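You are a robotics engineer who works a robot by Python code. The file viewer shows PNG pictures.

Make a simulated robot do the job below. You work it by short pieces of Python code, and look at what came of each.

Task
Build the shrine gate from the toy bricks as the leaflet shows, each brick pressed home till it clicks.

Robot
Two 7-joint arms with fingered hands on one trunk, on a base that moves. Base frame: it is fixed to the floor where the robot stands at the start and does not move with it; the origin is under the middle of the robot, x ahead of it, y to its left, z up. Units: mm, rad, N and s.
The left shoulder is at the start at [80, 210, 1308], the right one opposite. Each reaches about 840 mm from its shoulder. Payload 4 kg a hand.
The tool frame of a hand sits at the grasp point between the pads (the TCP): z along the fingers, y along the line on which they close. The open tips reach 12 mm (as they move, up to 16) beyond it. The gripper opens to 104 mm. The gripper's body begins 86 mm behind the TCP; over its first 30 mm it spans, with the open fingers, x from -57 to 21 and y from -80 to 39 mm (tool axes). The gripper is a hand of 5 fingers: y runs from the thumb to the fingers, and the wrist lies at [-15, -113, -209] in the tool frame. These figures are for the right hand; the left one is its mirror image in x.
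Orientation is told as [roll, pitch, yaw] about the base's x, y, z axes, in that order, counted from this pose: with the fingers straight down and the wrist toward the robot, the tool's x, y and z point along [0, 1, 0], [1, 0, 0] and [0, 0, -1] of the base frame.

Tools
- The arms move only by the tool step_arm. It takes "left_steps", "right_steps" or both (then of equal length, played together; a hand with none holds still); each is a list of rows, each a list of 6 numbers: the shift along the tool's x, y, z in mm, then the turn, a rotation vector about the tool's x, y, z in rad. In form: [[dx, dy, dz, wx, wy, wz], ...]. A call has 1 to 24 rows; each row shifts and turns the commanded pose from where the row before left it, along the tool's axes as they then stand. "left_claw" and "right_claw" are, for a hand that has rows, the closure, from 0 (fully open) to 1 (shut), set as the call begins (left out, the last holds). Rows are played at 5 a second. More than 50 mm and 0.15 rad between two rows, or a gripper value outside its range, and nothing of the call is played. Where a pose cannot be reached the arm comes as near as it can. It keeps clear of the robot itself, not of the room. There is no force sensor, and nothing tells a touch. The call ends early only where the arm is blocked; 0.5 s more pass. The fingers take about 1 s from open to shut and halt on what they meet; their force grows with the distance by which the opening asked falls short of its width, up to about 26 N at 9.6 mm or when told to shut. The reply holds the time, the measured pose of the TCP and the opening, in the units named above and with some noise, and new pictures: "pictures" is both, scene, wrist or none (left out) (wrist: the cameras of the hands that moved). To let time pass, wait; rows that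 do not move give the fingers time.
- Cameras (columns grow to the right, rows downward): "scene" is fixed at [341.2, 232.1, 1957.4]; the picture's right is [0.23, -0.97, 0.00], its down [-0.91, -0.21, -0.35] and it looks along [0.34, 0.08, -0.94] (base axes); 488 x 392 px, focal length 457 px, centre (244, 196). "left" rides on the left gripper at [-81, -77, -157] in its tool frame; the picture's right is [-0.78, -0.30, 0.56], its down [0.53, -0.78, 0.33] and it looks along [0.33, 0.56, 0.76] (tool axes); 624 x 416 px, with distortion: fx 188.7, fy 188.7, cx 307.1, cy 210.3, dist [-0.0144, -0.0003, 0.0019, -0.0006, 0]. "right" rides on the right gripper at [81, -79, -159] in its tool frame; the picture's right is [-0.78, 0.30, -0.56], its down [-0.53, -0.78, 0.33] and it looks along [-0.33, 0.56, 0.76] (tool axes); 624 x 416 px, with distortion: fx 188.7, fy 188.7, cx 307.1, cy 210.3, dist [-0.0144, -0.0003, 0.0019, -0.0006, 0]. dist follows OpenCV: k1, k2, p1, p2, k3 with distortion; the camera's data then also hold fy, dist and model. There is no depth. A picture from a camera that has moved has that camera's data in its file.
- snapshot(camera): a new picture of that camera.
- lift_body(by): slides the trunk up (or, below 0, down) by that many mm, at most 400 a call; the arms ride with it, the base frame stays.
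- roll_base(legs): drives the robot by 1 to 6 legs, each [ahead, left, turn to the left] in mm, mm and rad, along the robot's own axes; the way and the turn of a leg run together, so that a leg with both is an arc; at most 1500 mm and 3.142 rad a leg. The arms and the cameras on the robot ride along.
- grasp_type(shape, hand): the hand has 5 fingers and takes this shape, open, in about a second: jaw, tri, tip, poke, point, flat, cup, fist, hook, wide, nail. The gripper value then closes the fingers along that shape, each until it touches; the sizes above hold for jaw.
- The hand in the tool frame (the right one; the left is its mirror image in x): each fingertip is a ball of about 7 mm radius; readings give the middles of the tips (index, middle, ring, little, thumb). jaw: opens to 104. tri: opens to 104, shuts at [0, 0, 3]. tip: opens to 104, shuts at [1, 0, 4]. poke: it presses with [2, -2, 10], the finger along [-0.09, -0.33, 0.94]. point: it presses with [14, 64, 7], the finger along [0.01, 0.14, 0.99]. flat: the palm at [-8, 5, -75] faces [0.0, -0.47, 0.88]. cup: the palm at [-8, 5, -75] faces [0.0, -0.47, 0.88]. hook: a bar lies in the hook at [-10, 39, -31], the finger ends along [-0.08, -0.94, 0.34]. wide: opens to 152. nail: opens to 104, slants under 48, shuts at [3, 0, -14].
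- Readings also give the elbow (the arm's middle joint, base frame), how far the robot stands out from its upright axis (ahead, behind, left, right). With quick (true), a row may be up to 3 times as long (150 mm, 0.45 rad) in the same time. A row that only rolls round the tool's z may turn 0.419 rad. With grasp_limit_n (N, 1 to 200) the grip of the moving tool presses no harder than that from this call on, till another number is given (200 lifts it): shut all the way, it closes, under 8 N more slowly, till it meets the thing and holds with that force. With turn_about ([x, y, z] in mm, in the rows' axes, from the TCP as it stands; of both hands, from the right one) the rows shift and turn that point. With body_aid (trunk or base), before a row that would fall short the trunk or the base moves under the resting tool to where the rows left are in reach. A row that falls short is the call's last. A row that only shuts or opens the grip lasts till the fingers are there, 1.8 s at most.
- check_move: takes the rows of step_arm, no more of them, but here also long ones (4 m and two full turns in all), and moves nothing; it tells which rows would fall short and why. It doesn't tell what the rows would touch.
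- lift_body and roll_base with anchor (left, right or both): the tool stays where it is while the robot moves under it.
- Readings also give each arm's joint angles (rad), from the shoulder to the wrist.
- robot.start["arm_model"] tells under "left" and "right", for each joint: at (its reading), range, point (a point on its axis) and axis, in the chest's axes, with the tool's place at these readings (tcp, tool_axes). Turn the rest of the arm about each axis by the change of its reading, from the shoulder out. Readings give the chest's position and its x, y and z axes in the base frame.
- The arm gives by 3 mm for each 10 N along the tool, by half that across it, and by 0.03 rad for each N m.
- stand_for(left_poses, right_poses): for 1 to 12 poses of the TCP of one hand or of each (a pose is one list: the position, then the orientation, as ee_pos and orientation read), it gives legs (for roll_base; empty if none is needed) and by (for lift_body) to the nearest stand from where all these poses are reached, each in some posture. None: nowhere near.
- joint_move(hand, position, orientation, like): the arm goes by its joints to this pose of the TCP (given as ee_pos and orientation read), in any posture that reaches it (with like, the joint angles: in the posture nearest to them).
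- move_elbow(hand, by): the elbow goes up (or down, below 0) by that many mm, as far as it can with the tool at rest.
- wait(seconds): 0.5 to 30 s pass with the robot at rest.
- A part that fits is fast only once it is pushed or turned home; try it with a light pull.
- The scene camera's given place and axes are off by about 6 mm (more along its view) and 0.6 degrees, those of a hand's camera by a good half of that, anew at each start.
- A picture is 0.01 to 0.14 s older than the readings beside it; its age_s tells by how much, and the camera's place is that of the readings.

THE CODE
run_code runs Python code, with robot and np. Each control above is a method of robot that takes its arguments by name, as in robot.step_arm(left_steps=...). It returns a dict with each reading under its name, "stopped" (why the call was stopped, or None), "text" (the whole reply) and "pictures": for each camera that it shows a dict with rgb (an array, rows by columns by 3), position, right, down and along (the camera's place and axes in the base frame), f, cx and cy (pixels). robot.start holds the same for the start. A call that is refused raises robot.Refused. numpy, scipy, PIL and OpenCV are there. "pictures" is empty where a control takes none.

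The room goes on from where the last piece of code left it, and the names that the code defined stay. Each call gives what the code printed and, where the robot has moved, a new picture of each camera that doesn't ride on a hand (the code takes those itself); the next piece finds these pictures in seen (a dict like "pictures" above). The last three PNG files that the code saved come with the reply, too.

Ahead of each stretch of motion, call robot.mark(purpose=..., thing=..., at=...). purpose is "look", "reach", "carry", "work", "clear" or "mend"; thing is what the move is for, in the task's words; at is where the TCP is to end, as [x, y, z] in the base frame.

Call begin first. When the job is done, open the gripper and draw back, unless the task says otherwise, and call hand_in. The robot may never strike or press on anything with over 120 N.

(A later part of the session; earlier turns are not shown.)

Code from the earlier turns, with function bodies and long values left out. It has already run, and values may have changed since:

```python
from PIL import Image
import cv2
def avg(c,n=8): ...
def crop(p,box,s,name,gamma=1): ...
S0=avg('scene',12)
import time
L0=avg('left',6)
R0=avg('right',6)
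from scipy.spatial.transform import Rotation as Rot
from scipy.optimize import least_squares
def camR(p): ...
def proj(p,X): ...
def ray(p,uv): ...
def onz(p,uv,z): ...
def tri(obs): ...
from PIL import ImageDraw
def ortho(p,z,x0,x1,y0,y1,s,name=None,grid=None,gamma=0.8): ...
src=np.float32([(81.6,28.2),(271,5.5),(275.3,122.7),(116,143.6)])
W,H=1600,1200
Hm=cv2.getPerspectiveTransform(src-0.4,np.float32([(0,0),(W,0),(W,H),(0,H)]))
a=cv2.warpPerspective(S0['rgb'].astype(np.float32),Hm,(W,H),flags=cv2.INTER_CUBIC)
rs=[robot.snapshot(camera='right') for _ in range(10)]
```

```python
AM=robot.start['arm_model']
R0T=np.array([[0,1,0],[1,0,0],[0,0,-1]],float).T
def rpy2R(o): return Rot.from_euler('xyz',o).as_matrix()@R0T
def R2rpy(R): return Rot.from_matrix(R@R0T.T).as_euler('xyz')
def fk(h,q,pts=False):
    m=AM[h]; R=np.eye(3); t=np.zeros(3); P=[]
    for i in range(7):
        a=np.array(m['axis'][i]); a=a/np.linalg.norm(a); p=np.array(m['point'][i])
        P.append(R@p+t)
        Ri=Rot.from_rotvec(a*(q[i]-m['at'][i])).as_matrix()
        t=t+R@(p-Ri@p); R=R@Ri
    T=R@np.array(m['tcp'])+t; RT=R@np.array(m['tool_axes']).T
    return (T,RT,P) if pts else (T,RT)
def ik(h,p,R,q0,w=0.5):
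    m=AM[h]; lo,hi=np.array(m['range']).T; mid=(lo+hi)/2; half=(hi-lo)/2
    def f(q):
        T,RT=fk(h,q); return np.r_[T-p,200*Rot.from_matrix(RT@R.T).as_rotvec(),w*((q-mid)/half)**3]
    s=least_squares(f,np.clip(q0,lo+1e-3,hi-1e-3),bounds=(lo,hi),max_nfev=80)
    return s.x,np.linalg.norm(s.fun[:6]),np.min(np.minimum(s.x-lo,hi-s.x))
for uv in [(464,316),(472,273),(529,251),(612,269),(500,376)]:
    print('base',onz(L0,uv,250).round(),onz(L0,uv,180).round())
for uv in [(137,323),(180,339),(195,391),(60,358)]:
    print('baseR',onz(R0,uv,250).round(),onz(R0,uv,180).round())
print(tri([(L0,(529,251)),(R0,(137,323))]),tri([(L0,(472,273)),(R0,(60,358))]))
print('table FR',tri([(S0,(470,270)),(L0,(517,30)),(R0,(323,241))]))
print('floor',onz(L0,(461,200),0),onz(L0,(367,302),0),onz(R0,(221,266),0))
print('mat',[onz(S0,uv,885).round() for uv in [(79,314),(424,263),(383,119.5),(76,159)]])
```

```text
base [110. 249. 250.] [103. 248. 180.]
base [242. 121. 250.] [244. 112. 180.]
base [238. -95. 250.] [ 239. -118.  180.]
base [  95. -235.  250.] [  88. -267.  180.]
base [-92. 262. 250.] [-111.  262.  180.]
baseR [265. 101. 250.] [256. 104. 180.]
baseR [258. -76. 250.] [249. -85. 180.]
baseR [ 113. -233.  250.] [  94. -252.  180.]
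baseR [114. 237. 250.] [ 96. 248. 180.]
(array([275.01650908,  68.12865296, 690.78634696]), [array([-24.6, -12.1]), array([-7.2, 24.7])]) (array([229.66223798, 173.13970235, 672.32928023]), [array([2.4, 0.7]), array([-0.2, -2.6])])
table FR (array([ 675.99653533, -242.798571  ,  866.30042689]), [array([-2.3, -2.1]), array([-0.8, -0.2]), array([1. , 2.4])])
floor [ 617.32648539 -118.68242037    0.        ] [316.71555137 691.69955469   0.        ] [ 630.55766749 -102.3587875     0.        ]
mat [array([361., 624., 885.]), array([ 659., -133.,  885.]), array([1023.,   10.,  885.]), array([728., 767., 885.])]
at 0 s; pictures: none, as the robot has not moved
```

```python
import os; print(os.cpu_count())
PITCH=16.; HB=19.2; HP=6.4; SR=4.8; SH=3.4; GAP=0.2
def Rz(a): c,s=np.cos(a),np.sin(a); return np.array([[c,-s,0],[s,c,0],[0,0,1.]])
def piece(nx,ny,h,t,R): return dict(nx=nx,ny=ny,h=h,t=np.array(t,float),R=np.array(R,float))   # t: middle of the underside
def seg(a,b,n): return a+(b-a)*np.linspace(0,1,n,endpoint=False)[:,None]
def polys(pc,cam):
    a=pc['nx']*PITCH/2-GAP/2; b=pc['ny']*PITCH/2-GAP/2; h=pc['h']; R=pc['R']; t=pc['t']
    c=R.T@(cam-t); out=[]
    C=np.array([[a,b],[-a,b],[-a,-b],[a,-b]]); N=np.array([[0,1],[-1,0],[0,-1],[1,0]])
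    n=2 if pc['nx']<=4 else 6
    def loop(P): return np.vstack([seg(P[i],P[(i+1)%len(P)],n) for i in range(len(P))])
    for i in range(4):
        if (c[:2]-C[i])@N[i]>0:
            p,q=C[i],C[(i+1)%4]; out.append((1+i,loop(np.array([[*p,0],[*q,0],[*q,h],[*p,h]]))))
    out.append((0,loop(np.c_[C,np.full(4,h)])))
    S=[np.array([(i-(pc['nx']-1)/2)*PITCH,(j-(pc['ny']-1)/2)*PITCH]) for i in range(pc['nx']) for j in range(pc['ny'])]
    S.sort(key=lambda s:-np.linalg.norm(s-c[:2]))
    th=np.linspace(0,2*np.pi,16,endpoint=False); ci=SR*np.c_[np.cos(th),np.sin(th)]
    for s in S:
        a0=np.arctan2(c[1]-s[1],c[0]-s[0])
        for lab,(u,v) in ((6,(-np.pi/2,0)),(7,(0,np.pi/2))):
            t2=a0+np.linspace(u,v,5); arc=s+SR*np.c_[np.cos(t2),np.sin(t2)]
            out.append((lab,np.vstack([np.c_[arc,np.full(5,h)],np.c_[arc[::-1],np.full(5,h+SH)]])))
        out.append((5,np.c_[s+ci,np.full(16,h+SH)]))
    return [(l,P@R.T+t) for l,P in out]
def labels(p,pcs,roi,ss):
    x0,y0,x1,y1=roi; L=np.zeros(((y1-y0)*ss,(x1-x0)*ss),np.uint8)
    for k,pc in enumerate(pcs):
        PL=polys(pc,p['position']); uv=proj(p,np.vstack([P for _,P in PL])); i=0
        uv=np.round((((uv-[x0,y0])+0.5)*ss-0.5)*16).clip(-1e6,1e6).astype(np.int32)
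        for l,P in PL:
            cv2.fillPoly(L,[uv[i:i+len(P)]],1+8*k+l,cv2.LINE_8,4); i+=len(P)
    return L
def cover(L,labs,ss,sig):
    h,w=L.shape[0]//ss,L.shape[1]//ss; out=[]
    for l in labs:
        m=cv2.resize((L==l).view(np.uint8)*np.uint8(255),(w,h),interpolation=cv2.INTER_AREA).astype(np.float32)/255
        out.append(cv2.GaussianBlur(m,(0,0),sig))
    return np.array(out)
def corners(pc):
    a=pc['nx']*8;b=pc['ny']*8
    return np.array([[i*a,j*b,k] for i in(-1,1) for j in(-1,1) for k in(0,pc['h']+2)])@pc['R'].T+pc['t']
class View:
    # compares a picture with the rendered bricks; the colour of each face is fitted
    def __init__(s,p,pcs,focus=None,mask=None,sig=0.7,ss=6,pad=4,sc=8.):
        s.p=p;s.sig=sig;s.ss=ss;s.sc=sc; H,W=p['rgb'].shape[:2]
        F=[pcs[i] for i in focus] if focus is not None else pcs
        M=np.zeros((H,W),np.uint8)
        for pc in F: cv2.fillConvexPoly(M,cv2.convexHull(proj(p,corners(pc)).round().astype(np.int32)),1)
        M=cv2.dilate(M,cv2.getStructuringElement(cv2.MORPH_ELLIPSE,(2*pad+1,2*pad+1)))
        M[:2]=0;M[-2:]=0;M[:,:2]=0;M[:,-2:]=0
        if mask is not None: M[mask]=0
        s.n=int(M.sum())
        if s.n<30: return
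        ys,xs=np.nonzero(M); s.roi=(max(xs.min()-3,0),max(ys.min()-3,0),min(xs.max()+4,W),min(ys.max()+4,H))
        x0,y0,x1,y1=s.roi; s.M=M[y0:y1,x0:x1]>0; s.I=p['rgb'][y0:y1,x0:x1].astype(np.float32); s.y=s.I[s.M]
        yy,xx=np.nonzero(s.M); s.xx=(xx-xx.mean())/(xx.std()+1); s.yy=(yy-yy.mean())/(yy.std()+1); s.w=np.ones(s.n)
    def basis(s,pcs,p=None):
        L=labels(p or s.p,pcs,s.roi,s.ss)
        if s.labs is None:
            c=np.bincount(L.ravel()); s.labs=[0]+[l for l in range(1,len(c)) if c[l]>2*s.ss**2]
        C=cover(L,s.labs,s.ss,s.sig); B=[c[s.M] for c in C]
        for l,b in list(zip(s.labs,B)):
            if l==0 or (l-1)%8 in(0,5):
                B+= [b*s.xx,b*s.yy]
                if s.ar is None or l in s.ar: pass
        B.append(B[0]*cv2.GaussianBlur(1-C[0],(0,0),3)[s.M])
        return np.array(B).T
    ar=None; labs=None
    def prep(s,pcs,p=None):
        s.labs=None; B=s.basis(pcs,p).astype(float)
        for _ in range(3):
            Bw=B*s.w[:,None]; s.G=np.linalg.inv(Bw.T@B+1e-2*np.eye(B.shape[1])); s.c=s.G@(Bw.T@s.y)
            s.r=s.y-B@s.c; e=np.sqrt((s.r**2).mean(1)); s.w=1/(1+(e/s.sc)**2)
        s.B=B; s.rms=float(np.sqrt(np.median(e**2))); s.cost=float(np.log1p((e/s.sc)**2).sum())
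    def jac(s,pcs1,pcs0,p1=None,p0=None):
        d=(s.basis(pcs1,p1)-s.basis(pcs0,p0))@s.c/2
        return d-s.B@(s.G@((s.B*s.w[:,None]).T@d))
    def show(s,k=6):
        A=s.I.copy(); A[s.M]=s.B@s.c; A[~s.M]*=0.4; E=np.full_like(A,128); E[s.M]=128+2*s.r
        a=np.hstack([255*(np.clip(s.I,0,255)/255)**0.7,255*(np.clip(A,0,255)/255)**0.7,E])
        return cv2.resize(np.clip(a,0,255).astype(np.uint8),None,fx=k,fy=k,interpolation=cv2.INTER_NEAREST)
def fit(make,x0,steps,ps,prior=None,it=8,rounds=2,ret=False,**kw):
    # make(x,i) -> (pieces, camera or None) for picture i ; ps: list of (picture, options)
    x=np.array(x0,float); steps=np.array(steps,float); n=len(x)
    for rd in range(rounds):
        V=[]
        for i,(p,o) in enumerate(ps):
            pcs,pp=make(x,i); v=View(pp or p,pcs,**{**kw,**o}); v.i=i
            if v.n>=30: V.append(v)
        for k in range(it):
            A=np.zeros((n,n)); b=np.zeros(n)
            for v in V:
                v.prep(*make(x,v.i)); J=[]
                for j in range(n):
                    e=np.zeros(n); e[j]=steps[j]; (a1,p1),(a0,p0)=make(x+e,v.i),make(x-e,v.i)
                    J.append(v.jac(a1,a0,p1,p0).ravel())
                J=np.array(J).T; w=np.repeat(v.w,3)/(20*max(v.rms,3)**2); A+=J.T@(J*w[:,None]); b+=J.T@(w*v.r.ravel())
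            if prior is not None:
                P=(steps/np.array(prior[1],float))**2; A=A+np.diag(P); b=b+P*(np.array(prior[0])-x)/steps
            d=np.linalg.solve(A+1e-3*np.eye(n),b)*1.3; d=d/max(1,np.abs(d).max()/4); x+=d*steps
            if np.abs(d).max()<0.06: break
    for v in V: v.prep(*make(x,v.i))
    sd=np.sqrt(np.diag(np.linalg.inv(A+1e-3*np.eye(n))))*steps
    return x,sd,V
def sheet(ims,name,W=1500):
    x=y=hh=0; pos=[]
    for a in ims:
        if x+a.shape[1]>W and x>0: x=0;y+=hh+4;hh=0
        pos.append((x,y)); x+=a.shape[1]+8; hh=max(hh,a.shape[0])
    S=np.zeros((y+hh,max(px+a.shape[1] for (px,_),a in zip(pos,ims)),3),np.uint8)
    for (px,py),a in zip(pos,ims): S[py:py+a.shape[0],px:px+a.shape[1]]=a
    Image.fromarray(S).save(name)
D=np.radians
INIT=dict(green=(12,6,HP,588,630,7),white1=(2,2,HP,742,652,55),white2=(2,2,HP,754,88,40),blkB1=(2,2,HB,958,17,65),blkB2=(2,2,HB,757,-65,33),
 red1=(2,2,HB,717,730,12),red2=(2,2,HB,628,530,40),red3=(2,2,HB,549,509,37),red4=(2,2,HB,820,384,68),red5=(2,2,HB,855,240,45),red6=(2,2,HB,838,9,48),red7=(2,2,HB,743,-4,5),red8=(2,2,HB,703,-36,28),
 gold=(2,2,HB,668,488,58),beam1=(10,2,HP,472,516,109),beam2=(10,2,HP,732,312,100),k41=(4,2,HP,738,478,82),k42=(4,2,HP,764,166,113),k43=(4,2,HP,935,124,-35),k21=(2,2,HP,561,422,76),k22=(2,2,HP,666,144,2))
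ZM=885.; SC={}; ims=[]; t0=time.time()
for n,(nx,ny,h,x,y,a) in INIT.items():
    X=onz(S0,proj(S0,[x,y,888]),ZM+h/2)
    mk=lambda v,i:([piece(nx,ny,h,[v[0],v[1],ZM],Rz(v[2]))],None)
    v,sd,V=fit(mk,[X[0],X[1],D(a)],[.7,.7,.04*2/nx],[(S0,{})],sig=0.5,pad=3,sc=15)
    SC[n]=v; print(n,v[:2].round(1),np.degrees(v[2]).round(1),sd.round(2),round(V[0].rms,1)); ims.append(V[0].show(4))
sheet(ims,'a.png'); print(time.time()-t0)
```

```text
2
green [587.2 630.1] 7.5 [0.1  0.06 0.  ] 4.9
white1 [741.5 651. ] 56.9 [0.24 0.21 0.01] 5.9
white2 [752.9  88.2] 39.2 [0.25 0.21 0.02] 4.9
blkB1 [954.3  18.3] 67.6 [0.22 0.18 0.01] 6.5
blkB2 [754.1 -63.7] 32.7 [0.22 0.2  0.01] 6.2
red1 [714.4 727.4] 18.5 [0.18 0.16 0.01] 6.0
red2 [626.4 527.3] 39.6 [0.28 0.31 0.02] 5.3
red3 [548.1 506. ] 39.8 [0.22 0.24 0.02] 5.1
red4 [817.6 382. ] 66.5 [0.25 0.25 0.02] 5.3
red5 [851.8 239.6] 43.8 [0.28 0.24 0.02] 5.2
red6 [834.   10.2] 44.5 [0.23 0.22 0.01] 5.3
red7 [740.1  -2.8] 3.1 [0.28 0.29 0.02] 6.7
red8 [699.4 -34.4] 24.7 [0.35 0.29 0.02] 6.3
gold [667.7 486.6] 57.8 [0.53 0.56 0.03] 6.2
beam1 [471.2 516.8] 108.9 [0.15 0.18 0.  ] 5.5
beam2 [731.8 312.2] 100.3 [0.14 0.2  0.  ] 5.9
k41 [738.5 477.6] 80.8 [0.13 0.2  0.01] 4.4
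k42 [763.2 166.4] 113.8 [0.15 0.16 0.  ] 5.1
k43 [940.6 122.2] -14.5 [0.59 0.69 0.03] 14.1
k21 [560.3 421.6] 72.6 [0.2  0.22 0.01] 5.1
k22 [665.2 144.2] -1.0 [0.2  0.16 0.01] 5.1
9.403891324996948
at 0 s; pictures: a.png
```

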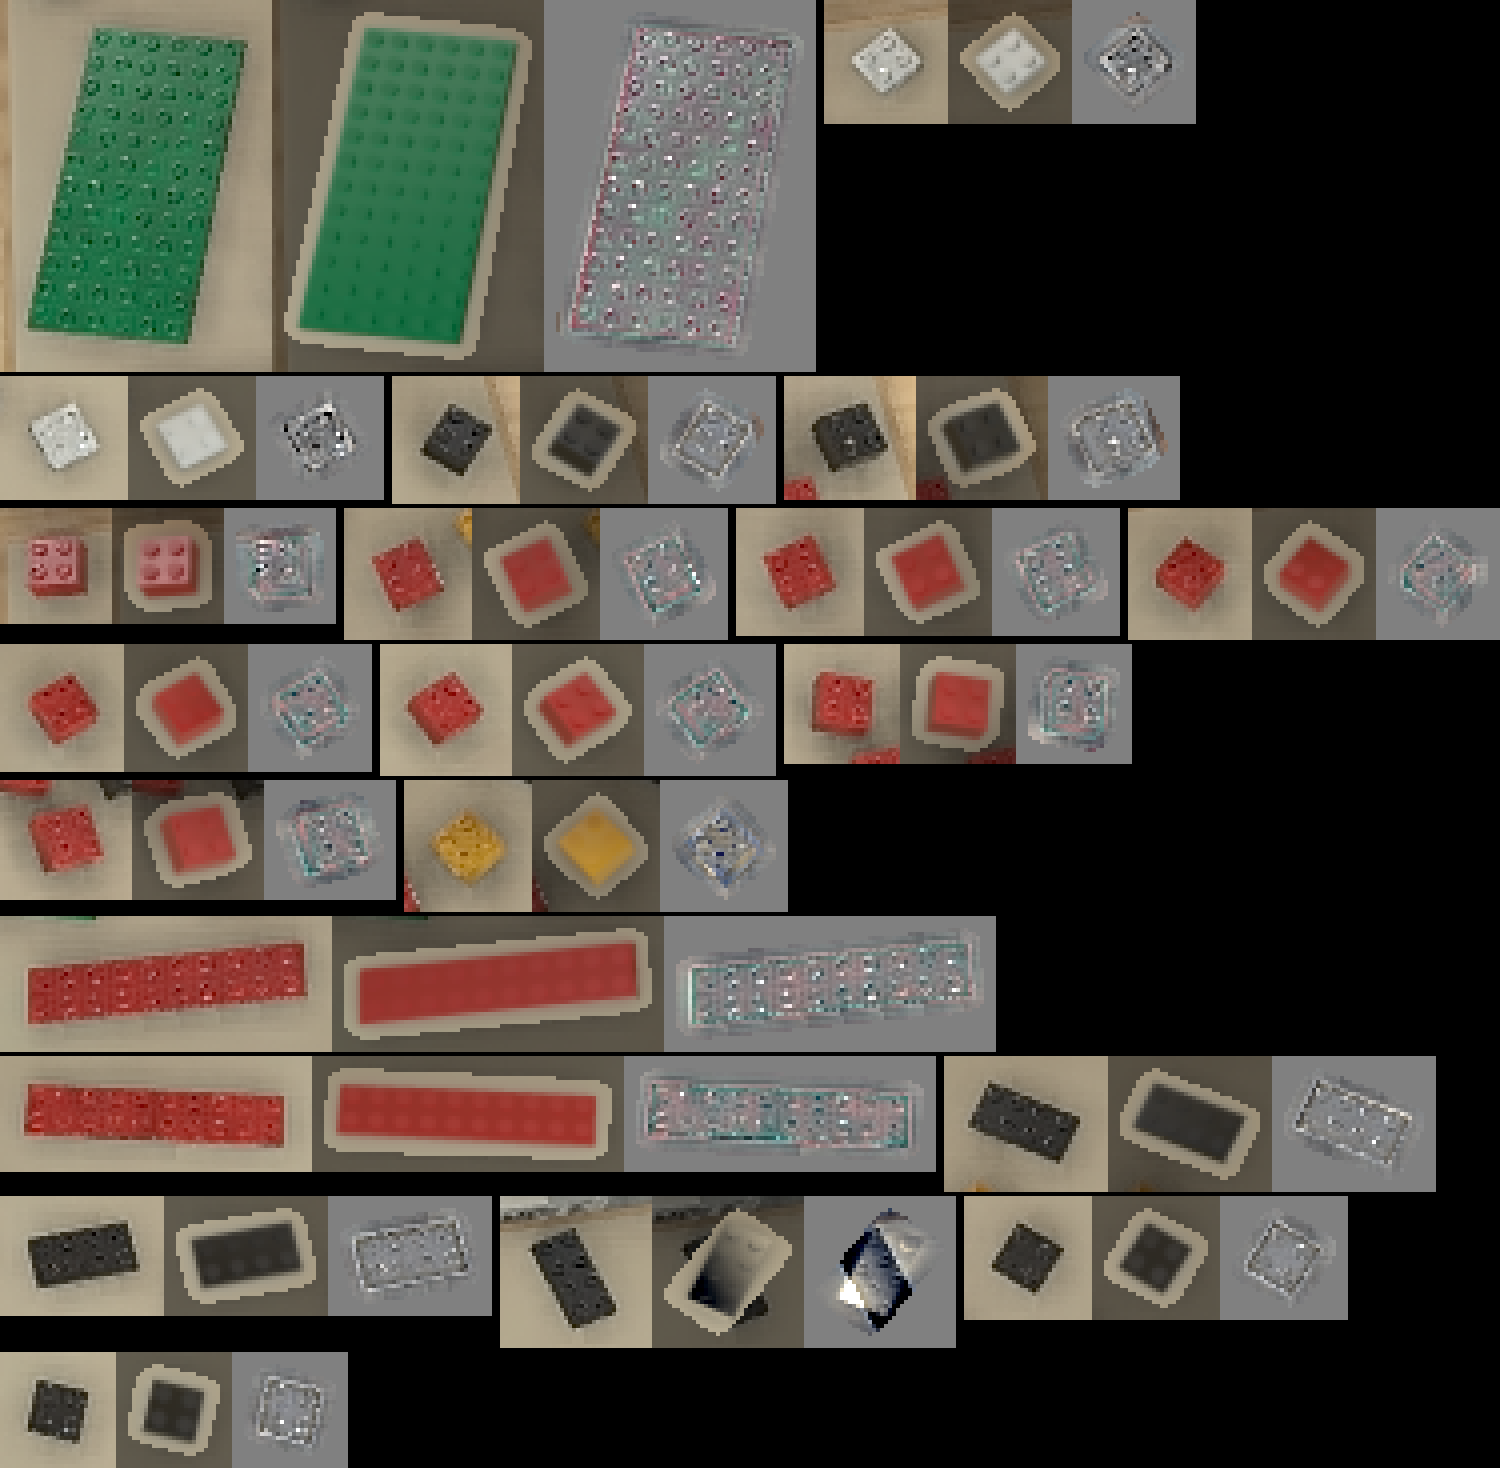

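```python
n='k43'; mk=lambda v,i:([piece(4,2,HP,[v[0],v[1],ZM],Rz(v[2]))],None)
SC[n]=fit(mk,[935,124,D(35)],[.7,.7,.02],[(S0,{})],sig=0.5,pad=3,sc=15)[0]; print(SC[n][:2],np.degrees(SC[n][2]))
TH=np.arctan2(659-361,624+133); O=np.array([510,245.5]); U=np.array([np.cos(TH),np.sin(TH)]); Vv=np.array([-U[1],U[0]])
def tab(xy): d=np.array(xy[:2])-O; return np.array([d@U,d@Vv])
def world(u,v): return O+u*U+v*Vv
def wrap(a,m=2*np.pi): return (a+m/2)%m-m/2
print(np.degrees(TH))
QN={'left':np.array([0.2,0.9,0.0,1.6,0,-1.5,0]),'right':np.array([0.2,0.9,0.0,1.6,0,-1.5,0])}
def ikw(h,p,R,stand,q0=None):
    x,y,th,z=stand; Rc=Rz(th); return ik(h,Rc.T@(np.array(p)-[x,y,z]),Rc.T@R,QN[h] if q0 is None else q0)
for u0,z in [(-370,1308),(-370,1230),(-370,1160)]:
    st=(*world(u0,0),TH,z); print('stand',np.round(st,2))
    for n,v in list(SC.items())+[('siteL',np.r_[world(100,48),TH]),('siteR',np.r_[world(100,-48),TH]),('topL',np.r_[world(100,48),TH]),('topR',np.r_[world(100,-48),TH]),('topR2',np.r_[world(100,48),TH])]:
        t=tab(v); h='left' if t[1]>0 and n!='topR2' else 'right'
        sq=n not in INIT or INIT[n][0]==2
        y=wrap(v[2]-TH,np.pi/2) if sq else wrap(v[2]+np.pi/2-TH,np.pi)
        if n=='green': y-=np.pi
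        q,e,m=ikw(h,[v[0],v[1],1060 if 'top' in n else 893],rpy2R([0,0,y+TH]),st)
        print(' ',n,h,t.round(),np.degrees(y).round(),'err %.1f marg %.2f'%(e,m),q.round(2))
```

```text
[934.82873156 123.42358287] 35.49215418139809
21.48753481100948
stand [1.6572e+02 1.0997e+02 3.8000e-01 1.3080e+03]
  green left [213. 330.] -104.0 err 18.0 marg 0.00 [ 0.41  1.22 -0.92  0.03  1.42 -1.58 -2.27]
  white1 left [364. 292.] 35.0 err 0.0 marg 0.17 [ 0.05  1.11  0.09  0.2  -0.54 -0.8   0.79]
  white2 right [ 168. -235.] 18.0 err 0.0 marg 0.79 [ 0.29  0.32 -0.12  1.47  0.34 -1.22 -0.5 ]
  blkB1 right [ 330. -374.] -44.0 err 0.0 marg 0.41 [ 0.18  0.98 -0.03  0.44 -0.42 -0.92  0.77]
  blkB2 right [ 114. -377.] 11.0 err 0.0 marg 0.65 [ 0.42  0.31  0.23  1.49  0.41 -1.36 -0.85]
  red1 left [367. 374.] -3.0 err 10.5 marg 0.00 [ 0.34  1.21 -0.9   0.03  1.25 -0.62 -0.59]
  red2 left [212. 220.] 18.0 err 0.0 marg 0.85 [-0.02  0.41 -0.01  1.36 -0.22 -1.16  0.37]
  red3 left [131. 228.] 18.0 err 0.0 marg 0.80 [-0.04  0.15  0.04  1.67 -0.21 -1.21  0.33]
  red4 left [336.  14.] -45.0 err 3.8 marg 0.00 [-0.17  1.2  -0.62  0.03  1.14 -0.73 -0.89]
  red5 right [ 316. -131.] 22.0 err 0.0 marg 0.67 [-0.08  0.83  0.07  0.7   0.21 -0.94 -0.45]
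  red6 right [ 215. -338.] 23.0 err 0.0 marg 0.86 [ 0.72  0.64 -0.53  1.08  0.72 -1.15 -0.72]
  red7 right [ 123. -315.] -18.0 err 0.0 marg 0.83 [ 0.08  0.16  0.21  1.66 -0.05 -1.18  0.03]
  red8 right [  74. -330.] 3.0 err 0.0 marg 0.73 [ 0.45  0.08  0.06  1.75  0.34 -1.28 -0.57]
  gold left [235. 167.] 36.0 err 0.0 marg 0.74 [-0.27  0.56  0.08  1.14 -0.53 -1.27  0.88]
  beam1 left [ 63. 267.] -3.0 err 0.0 marg 0.71 [-0.26 -0.04  0.55  1.85  0.24 -1.21 -0.35]
  beam2 right [231. -19.] -11.0 err 0.0 marg 0.81 [-0.26  0.64 -0.36  1.05 -0.25 -1.2   0.83]
  k41 left [298. 132.] -31.0 err 0.0 marg 0.74 [ 0.02  0.79 -0.08  0.77  0.41 -1.01 -0.61]
  k42 right [ 207. -166.] 2.0 err 0.0 marg 0.88 [ 0.13  0.4  -0.28  1.38  0.04 -1.12  0.11]
  k43 right [ 351. -269.] -76.0 err 25.9 marg 0.00 [-0.05  1.22 -1.35  0.03  0.64 -1.12  1.68]
  k21 left [111. 145.] -39.0 err 0.0 marg 0.70 [ 0.33  0.2  -0.31  1.62  0.47 -1.31 -0.69]
  k22 right [ 107. -151.] -23.0 err 0.0 marg 0.68 [-0.18  0.12 -0.13  1.7  -0.4  -1.33  0.71]
  siteL left [100.  48.] 0.0 err 0.0 marg 0.76 [-0.31  0.16 -0.19  1.66 -0.28 -1.25  0.52]
  siteR right [100. -48.] 0.0 err 0.0 marg 0.75 [-0.31  0.17 -0.2   1.65 -0.29 -1.26  0.53]
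  topL left [100.  48.] 0.0 err 0.0 marg 0.23 [-0.63  0.5   0.18  1.9  -0.35 -1.78  0.26]
  topR right [100. -48.] 0.0 err 0.0 marg 0.22 [-0.59  0.5   0.12  1.89 -0.34 -1.78  0.29]
  topR2 right [100.  48.] 0.0 err 0.0 marg 0.19 [-0.45  0.66 -0.36  1.67 -0.23 -1.82  0.68]
stand [1.6572e+02 1.0997e+02 3.8000e-01 1.2300e+03]
  green left [213. 330.] -104.0 err 4.5 marg 0.00 [ 0.41  1.34 -0.78  0.03  1.29 -1.74 -2.2 ]
  white1 left [364. 292.] 35.0 err 0.0 marg 0.48 [-0.02  1.1   0.29  0.51 -0.6  -1.03  0.59]
  white2 right [ 168. -235.] 18.0 err 0.0 marg 0.59 [ 0.49  0.45 -0.38  1.61  0.4  -1.42 -0.33]
  blkB1 right [ 330. -374.] -44.0 err 0.0 marg 0.64 [ 0.08  1.01  0.27  0.67 -0.57 -1.11  0.58]
  blkB2 right [ 114. -377.] 11.0 err 0.0 marg 0.46 [ 0.67  0.41 -0.1   1.63  0.47 -1.55 -0.66]
  red1 left [367. 374.] -3.0 err 0.0 marg 0.20 [ 0.34  1.23 -0.08  0.23  0.37 -0.88 -0.49]
  red2 left [212. 220.] 18.0 err 0.0 marg 0.61 [ 0.01  0.5  -0.05  1.5  -0.19 -1.39  0.33]
  red3 left [131. 228.] 18.0 err 0.0 marg 0.56 [-0.33  0.28  0.38  1.82 -0.25 -1.45  0.19]
  red4 left [336.  14.] -45.0 err 0.0 marg 0.34 [-0.16  1.16 -0.12  0.37  0.51 -1.01 -0.71]
  red5 right [ 316. -131.] 22.0 err 0.0 marg 0.85 [ 0.11  0.9  -0.36  0.88  0.43 -1.12 -0.24]
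  red6 right [ 215. -338.] 23.0 err 0.0 marg 0.68 [ 0.75  0.74 -0.56  1.23  0.74 -1.33 -0.59]
  red7 right [ 123. -315.] -18.0 err 0.0 marg 0.57 [-0.03  0.29  0.35  1.81 -0.09 -1.44 -0.04]
  red8 right [  74. -330.] 3.0 err 0.0 marg 0.48 [ 0.64  0.21 -0.16  1.9   0.34 -1.53 -0.45]
  gold left [235. 167.] 36.0 err 0.0 marg 0.52 [-0.19  0.64 -0.05  1.29 -0.45 -1.49  0.81]
  beam1 left [ 63. 267.] -3.0 err 0.0 marg 0.51 [ 0.65  0.1  -0.36  2.02  0.23 -1.49 -0.27]
  beam2 right [231. -19.] -11.0 err 0.0 marg 0.61 [-0.35  0.7  -0.17  1.2  -0.3  -1.39  0.69]
  k41 left [298. 132.] -31.0 err 0.0 marg 0.82 [ 0.15  0.87 -0.34  0.94  0.52 -1.18 -0.43]
  k42 right [ 207. -166.] 2.0 err 0.0 marg 0.65 [ 0.19  0.51 -0.36  1.52  0.09 -1.36  0.15]
  k43 right [ 351. -269.] -76.0 err 11.3 marg 0.00 [-0.06  1.35 -1.21  0.03  0.53 -1.28  1.59]
  k21 left [111. 145.] -39.0 err 0.0 marg 0.54 [ 0.65  0.39 -0.72  1.77  0.58 -1.47 -0.45]
  k22 right [ 107. -151.] -23.0 err 0.0 marg 0.44 [-0.35  0.24  0.05  1.85 -0.41 -1.57  0.58]
  siteL left [100.  48.] 0.0 err 0.0 marg 0.50 [-0.43  0.28 -0.06  1.81 -0.27 -1.51  0.43]
  siteR right [100. -48.] 0.0 err 0.0 marg 0.49 [-0.32  0.29 -0.2   1.8  -0.25 -1.52  0.47]
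  topL left [100.  48.] 0.0 err 0.0 marg 0.09 [-0.85  0.8   0.46  1.9  -0.61 -1.91 -0.01]
  topR right [100. -48.] 0.0 err 0.0 marg 0.31 [-1.17  1.    0.87  1.89 -0.89 -1.7  -0.23]
  topR2 right [100.  48.] 0.0 err 0.0 marg 0.10 [ 0.01  1.26 -1.12  1.67  0.58 -1.9   1.24]
stand [1.6572e+02 1.0997e+02 3.8000e-01 1.1600e+03]
  green left [213. 330.] -104.0 err 0.0 marg 0.12 [ 0.46  1.43 -1.05  0.15  1.59 -1.85 -2.08]
  white1 left [364. 292.] 35.0 err 0.0 marg 0.59 [-0.08  1.18  0.46  0.62 -0.71 -1.16  0.47]
  white2 right [ 168. -235.] 18.0 err 0.0 marg 0.40 [ 0.49  0.6  -0.39  1.69  0.45 -1.61 -0.24]
  blkB1 right [ 330. -374.] -44.0 err 0.0 marg 0.73 [ 0.03  1.11  0.39  0.77 -0.65 -1.24  0.47]
  blkB2 right [ 114. -377.] 11.0 err 0.0 marg 0.30 [ 0.79  0.57 -0.25  1.71  0.55 -1.71 -0.5 ]
  red1 left [367. 374.] -3.0 err 0.0 marg 0.36 [ 0.36  1.27 -0.14  0.4   0.38 -1.07 -0.41]
  red2 left [212. 220.] 18.0 err 0.0 marg 0.42 [-0.08  0.64  0.07  1.57 -0.23 -1.58  0.24]
  red3 left [131. 228.] 18.0 err 0.0 marg 0.33 [-0.32  0.46  0.39  1.9  -0.31 -1.68  0.1 ]
  red4 left [336.  14.] -45.0 err 0.0 marg 0.47 [-0.11  1.22 -0.29  0.5   0.62 -1.16 -0.58]
  red5 right [ 316. -131.] 22.0 err 0.0 marg 0.72 [ 0.12  1.   -0.37  0.97  0.45 -1.28 -0.18]
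  red6 right [ 215. -338.] 23.0 err 0.0 marg 0.55 [ 0.78  0.87 -0.61  1.31  0.81 -1.45 -0.47]
  red7 right [ 123. -315.] -18.0 err 0.0 marg 0.33 [ 0.04  0.46  0.28  1.89 -0.12 -1.68 -0.06]
  red8 right [  74. -330.] 3.0 err 0.0 marg 0.30 [ 0.97  0.43 -0.55  1.98  0.49 -1.71 -0.21]
  gold left [235. 167.] 36.0 err 0.0 marg 0.38 [-0.29  0.76  0.1   1.36 -0.53 -1.63  0.67]
  beam1 left [ 63. 267.] -3.0 err 0.0 marg 0.30 [ 1.01  0.39 -0.81  2.11  0.4  -1.7  -0.  ]
  beam2 right [231. -19.] -11.0 err 0.0 marg 0.43 [-0.27  0.83 -0.31  1.27 -0.19 -1.58  0.69]
  k41 left [298. 132.] -31.0 err 0.0 marg 0.70 [ 0.23  0.99 -0.51  1.03  0.64 -1.3  -0.3 ]
  k42 right [ 207. -166.] 2.0 err 0.0 marg 0.45 [ 0.28  0.68 -0.49  1.59  0.19 -1.55  0.24]
  k43 right [ 351. -269.] -76.0 err 4.1 marg 0.00 [-0.07  1.46 -0.94  0.03  0.29 -1.4   1.51]
  k21 left [111. 145.] -39.0 err 0.0 marg 0.39 [ 0.64  0.58 -0.74  1.85  0.7  -1.62 -0.27]
  k22 right [ 107. -151.] -23.0 err 0.0 marg 0.22 [-0.43  0.42  0.15  1.93 -0.45 -1.78  0.44]
  siteL left [100.  48.] 0.0 err 0.0 marg 0.26 [-0.36  0.45 -0.15  1.89 -0.24 -1.75  0.4 ]
  siteR right [100. -48.] 0.0 err 0.0 marg 0.25 [-0.34  0.45 -0.18  1.88 -0.23 -1.75  0.42]
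  topL left [100.  48.] 0.0 err 0.0 marg 0.37 [ 0.47  1.77 -1.31  1.84  1.2  -1.64  1.34]
  topR right [100. -48.] 0.0 err 0.0 marg 0.37 [ 0.45  1.78 -1.31  1.83  1.2  -1.64  1.34]
  topR2 right [100.  48.] 0.0 err 0.0 marg 0.32 [ 0.11  1.79 -1.39  1.61  1.15 -1.69  1.44]
at 0 s; pictures: none, as the robot has not moved
```

```python
st=(*world(-355,10),TH,1290)
for yy in (76,):
    print(ikw('left',[587,630,893],rpy2R([0,0,TH+D(yy)]),st), ikw('left',[587,630,1000],rpy2R([0,0,TH+D(yy)]),st))
d=world(-355,10)-[0.6,-0.9]; th=TH-0.002
Vm=np.array([[np.sin(th),-(1-np.cos(th))],[1-np.cos(th),np.sin(th)]])/th
al=np.linalg.solve(Vm,d); print(al)
LOG=[]; LAST=dict(robot.start)
def upd(r):
    LAST.update({k:v for k,v in r.items() if k not in('pictures',)}); LOG.append({k:v for k,v in r.items() if k!='pictures'})
    if r.get('stopped'): print('STOPPED:',r['stopped'])
    return r
robot.mark(purpose='reach',thing='green base plate',at=[587,630,893])
r=upd(robot.roll_base(legs=[[float(al[0]),float(al[1]),float(th)]])); print(r['text'])
L1=avg('left',4); R1=avg('right',4)
for p in (L1,R1): print({k:v for k,v in p.items() if k in('position','right','down','along')})
crop(L1,(0,0,624,416),2,'a.png',0.8); crop(R1,(0,0,624,416),2,'b.png',0.8)
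```

```text
(array([-0.21910833,  0.63450183,  0.40433127,  1.12750022, -0.83030288,
       -1.46194429,  1.16590981]), np.float64(0.011181390522651838), np.float64(0.5451857051471192)) (array([-0.41727552,  0.86649327,  0.74709914,  1.29141775, -1.10651671,
       -1.5414502 ,  0.87745232]), np.float64(0.016141094281304197), np.float64(0.46567980408118403))
[196.81073625  91.49174261]
time: 2.3
left_ee_pos: [325.0, 553.9, 1204.3]
left_orientation: [-0.003, 0.004, 0.366]
left_grip_width: 103.7
left_shape: jaw
left_fingertips: [[-6.0, 57.8, 2.9], [10.8, 58.8, 3.4], [28.1, 59.5, -0.6], [42.6, 56.7, -19.2], [0.2, -58.7, 2.2]]
left_joint angles: [-1.464, -1.162, 2.499, 2.295, 1.543, -1.937, 0.353]
left_elbow: [40.0, 582.6, 1174.6]
right_ee_pos: [630.5, 277.3, 1182.7]
right_orientation: [-0.003, 0.003, 0.366]
right_grip_width: 103.4
right_shape: jaw
right_fingertips: [[6.0, 57.5, 4.0], [-11.2, 59.4, 3.3], [-27.9, 59.4, 0.1], [-43.0, 57.5, -19.6], [-0.1, -59.3, 2.2]]
right_joint angles: [-0.908, 0.991, 0.454, 1.791, -0.744, -1.948, -0.03]
right_elbow: [385.5, 190.6, 1127.2]
trunk travel left (down, up): [-683.0, 157.0]
robot x, y, heading: [174.0, 118.3, 0.368]
stands out: [557.0, 270.0, 542.0, 298.0]
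chest position: [176.4, 126.1, 1307.7]
chest axes: [[0.9334, 0.3588, -0.0022], [-0.3588, 0.9334, -0.0019], [0.0013, 0.0026, 1.0]]
{'position': array([ 282.8,  450.9, 1361.9]), 'right': array([ 0.0021, -0.833 , -0.5533]), 'down': array([-0.9177,  0.2182, -0.3319]), 'along': array([ 0.3974,  0.5084, -0.764 ])}
{'position': array([ 528.2,  326.2, 1339.6]), 'right': array([ 0.556 , -0.6166,  0.5574]), 'down': array([-0.5337, -0.7789, -0.3294]), 'along': array([ 0.6373, -0.1143, -0.7622])}
at 2 s; pictures: scene, a.png, b.png
```

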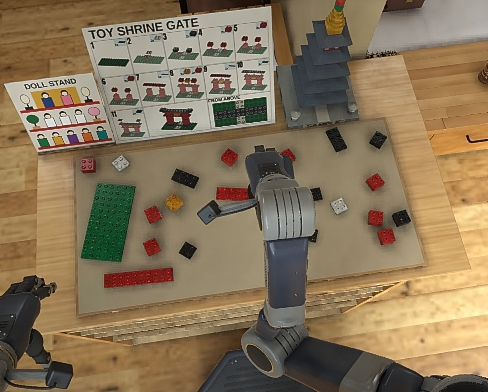

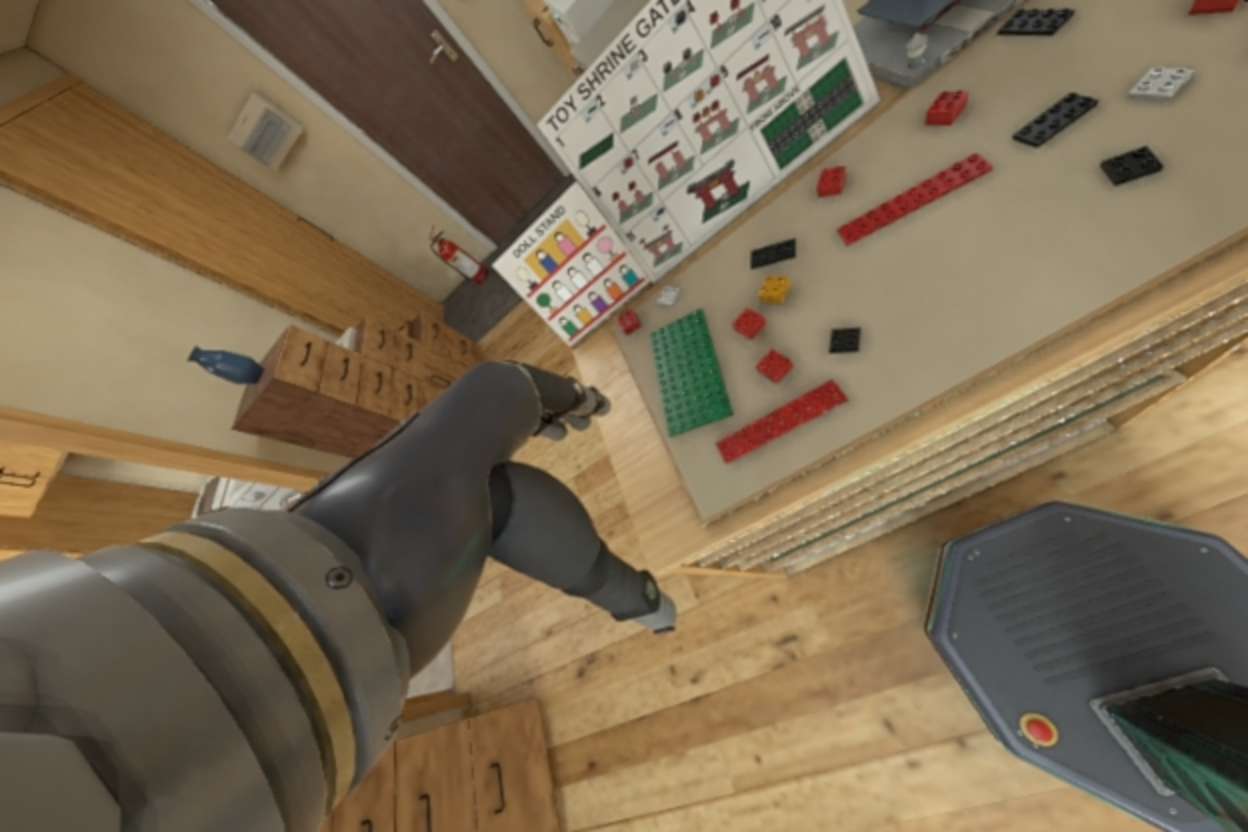

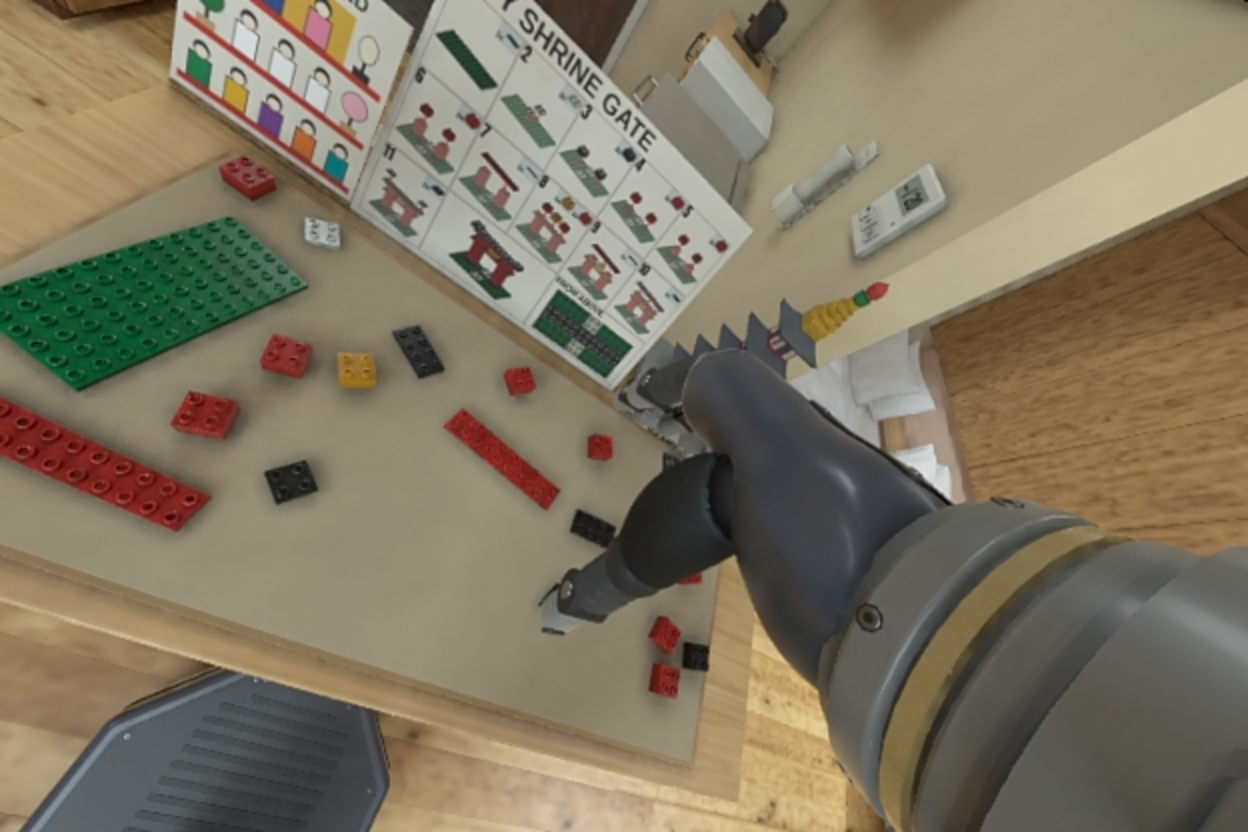

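```python
def cal(p,E):
    q=dict(p); Rg=camR(p).T; U_,_,V_=np.linalg.svd(Rg); Rg=U_@V_
    R=Rg@Rot.from_rotvec(E[3:6]).as_matrix(); q['position']=p['position']+Rg@E[:3]
    q['right'],q['down'],q['along']=R.T; return q
EC={c:np.zeros(6) for c in('left','right','scene')}
def pmask(P,h,grow=3):
    P=np.array(P,float)
    if h=='left': P=np.c_[614-P[:,0],P[:,1]]; P[P[:,0]<0,0]=0
    M=np.zeros((416,624),np.uint8); cv2.fillPoly(M,[P.round().astype(np.int32)],1)
    return cv2.dilate(M,np.ones((2*grow+1,2*grow+1),np.uint8))>0
JAWP=[(268,320),(270,295),(310,262),(320,240),(345,225),(310,212),(303,195),(330,180),(355,172),(380,175),(470,248),(510,245),(624,270),(624,416),(420,416),(405,335),(368,280),(300,315)]
MJ={h:pmask(JAWP,h) for h in('left','right')}
POS={n:v.copy() for n,v in SC.items()}
def lying(n,v=None,z=None):
    v=POS[n] if v is None else v; return piece(*INIT[n][:3],[v[0],v[1],ZM if z is None else z],Rz(v[2]))
SIG=dict(left=0.85,right=0.6,scene=0.45)
def measure(c,p,n,mask=None,v0=None,coarse=True,maxocc=0.02):
    q=cal(p,EC[c]); v0=POS[n] if v0 is None else v0; pc=lying(n,v0); X=corners(pc)
    if ((X-q['position'])@q['along']).min()<40: return None
    uv=proj(q,X); H,W=p['rgb'].shape[:2]
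    if uv[:,0].min()<5 or uv[:,1].min()<5 or uv[:,0].max()>W-6 or uv[:,1].max()>H-6: return None
    if mask is not None:
        M=np.zeros((H,W),np.uint8); cv2.fillConvexPoly(M,cv2.convexHull(uv.round().astype(np.int32)),1)
        if mask[M>0].mean()>maxocc: return None
    mm=((pc['t']-q['position'])@q['along'])/q['f']; st=[.35*mm,.35*mm,.35*mm/(8*pc['nx'])]
    mk=lambda v,i:([lying(n,v)],None); v=v0
    if coarse:
        qb=dict(q); qb['rgb']=cv2.GaussianBlur(q['rgb'].astype(np.float32),(0,0),1.5)
        v=fit(mk,v0,np.array(st)*2,[(qb,{})],prior=(v0,[20,20,.03]),sig=1.65,pad=6,sc=30,ss=3,mask=mask,it=5)[0]
    v,sd,V=fit(mk,v,st,[(q,{})],sig=SIG[c],pad=3,sc=12,mask=mask,ss=6 if pc['nx']<10 else 4)
    X=np.array([v[0],v[1],ZM+pc['h']*0.7])
    return dict(c=c,p={k:x for k,x in p.items() if k!='rgb'},n=n,uv=proj(q,X),v=v,sd=sd,rms=V[0].rms,im=V[0].show(3),mm=mm,key=n)
VIEWS=[('scene',S0,None),('left',L0,MJ['left']),('right',R0,MJ['right']),('left',L1,MJ['left']),('right',R1,MJ['right'])]
def gather(views,names=None,coarse=True):
    return [o for c,p,m in views for n in (names or POS) for o in [measure(c,p,n,m,coarse=coarse and c!='scene')] if o]
TILT=np.zeros(2)
def bundle(obs,verbose=True):
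    global ZM
    N=sorted({o['key'] for o in obs}); ix={n:i for i,n in enumerate(N)}; cs=['left','right','scene']
    x0=np.r_[EC['left'],EC['right'],EC['scene'],ZM,np.array([POS[n][:2] for n in N]).ravel()]
    G={}
    for o in obs: G.setdefault((o['c'],tuple(o['p']['position']),tuple(o['p']['along'])),[]).append(o)
    G=list(G.values())
    def f(x):
        r=[]; XY=x[19:].reshape(-1,2)
        for g in G:
            k=cs.index(g[0]['c']); q=cal(g[0]['p'],x[6*k:6*k+6])
            X=np.c_[XY[[ix[o['key']] for o in g]],[x[18]+INIT[o['n']][2]*.7 for o in g]]
            r.append((proj(q,X)-[o['uv'] for o in g]).ravel()/0.15)
        pr=np.r_[[3]*3,[.005]*3,[3]*3,[.005]*3,6,6,10,[.01]*3]
        return np.r_[np.concatenate(r),x[:18]/pr]
    s=least_squares(f,x0,loss='soft_l1',x_scale='jac'); x=s.x; sd=np.sqrt(np.diag(np.linalg.inv(s.jac.T@s.jac)))
    for k,c in enumerate(cs): EC[c]=x[6*k:6*k+6]
    ZM=x[18]
    for n in N:
        oo=[o for o in obs if o['key']==n]; w=np.array([1/o['sd'][2]**2 for o in oo]); a=np.array([o['v'][2] for o in oo]); med=np.median(a); w=w*(abs(a-med)<0.06)+1e-9
        POS[n]=np.r_[x[19+2*ix[n]:21+2*ix[n]],(w@a)/w.sum()]
    if verbose:
        for k,c in enumerate(cs): print(c,x[6*k:6*k+3].round(2),np.degrees(x[6*k+3:6*k+6]).round(2),'sd',sd[6*k:6*k+3].round(2),np.degrees(sd[6*k+3:6*k+6]).round(2))
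        print('ZM %.2f +- %.2f'%(ZM,sd[18])); i=0
        for g in G:
            e=np.linalg.norm(s.fun[i:i+2*len(g)].reshape(-1,2),axis=1)*.15; i+=2*len(g)
            print(g[0]['c'],len(g),'median px %.2f'%np.median(e),[(o['n'],round(a,1)) for o,a in zip(g,e) if a>0.5])
t0=time.time()
OBS=gather(VIEWS); bundle(OBS); print(time.time()-t0)
```

```text
left [ 2.78 -1.89 -8.08] [-0.41 -0.37 -0.16] sd [2.03 1.93 2.59] [0.12 0.1  0.13]
right [0.4  0.49 0.85] [-0.13 -0.08 -0.03] sd [2.43 2.16 2.94] [0.12 0.1  0.12]
scene [-0.07  3.09  6.24] [-0.11 -0.41 -0.23] sd [3.38 4.24 2.96] [0.22 0.17 0.15]
ZM 892.47 +- 3.35
scene 21 median px 0.11 [('white1', np.float64(1.1))]
left 13 median px 0.18 []
right 14 median px 0.15 []
left 15 median px 0.18 [('white1', np.float64(1.6))]
right 13 median px 0.11 [('white1', np.float64(4.4))]
59.67586374282837
at 2 s; pictures: none, as the robot has not moved
```

```python
OBS=gather(VIEWS,coarse=False); bundle(OBS)
for n,v in POS.items(): print(n,v[:2].round(1),np.degrees(v[2]).round(1),tab(v).round())
sheet([o['im'] for o in OBS if o['p']['position'][0]==R1['position'][0]],'a.png')
sheet([o['im'] for o in OBS if o['p']['position'][0]==L1['position'][0]],'b.png')
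```

```text
left [ 3.31 -1.95 -8.09] [-0.42 -0.38 -0.16] sd [2.04 1.94 2.55] [0.12 0.1  0.13]
right [0.07 0.5  0.6 ] [-0.16 -0.07 -0.03] sd [2.42 2.17 2.89] [0.12 0.1  0.12]
scene [-0.11  1.83  6.57] [-0.19 -0.41 -0.2 ] sd [3.3  4.13 2.96] [0.22 0.17 0.15]
ZM 892.61 +- 3.31
scene 21 median px 0.15 []
left 13 median px 0.16 [('k22', np.float64(0.5))]
right 14 median px 0.19 [('k41', np.float64(0.6))]
left 15 median px 0.24 [('white1', np.float64(1.0))]
right 13 median px 0.14 []
green [577.4 631.7] 7.8 [204. 335.]
white1 [729.6 652.7] 57.3 [353. 298.]
white2 [743.  98.] 38.0 [ 163. -223.]
blkB1 [940.9  30.1] 68.3 [ 322. -358.]
blkB2 [744.5 -51.7] 32.9 [ 109. -362.]
red1 [702.5 727.9] 18.8 [356. 378.]
red2 [616.2 530. ] 40.9 [203. 226.]
red3 [539.1 508.2] 39.9 [123. 234.]
red4 [805.3 387.3] 66.9 [327.  24.]
red5 [839.  247.5] 44.3 [ 307. -119.]
red6 [822.6  21.7] 45.6 [ 209. -323.]
red7 [730.2   8.2] 3.5 [ 118. -302.]
red8 [691.  -23.3] 26.3 [  70. -316.]
gold [657.7 490.2] 59.2 [227. 174.]
beam1 [463.6 517.8] 109.2 [ 57. 270.]
beam2 [721.2 317.9] 100.5 [223. -10.]
k41 [726.7 481.9] 80.3 [288. 141.]
k42 [752.9 174.7] 114.0 [ 200. -155.]
k43 [921.6 134.2] 36.0 [ 342. -254.]
k21 [551.5 425. ] 72.8 [104. 152.]
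k22 [655.9 152. ] -0.7 [ 102. -140.]
at 2 s; pictures: a.png, b.png
```

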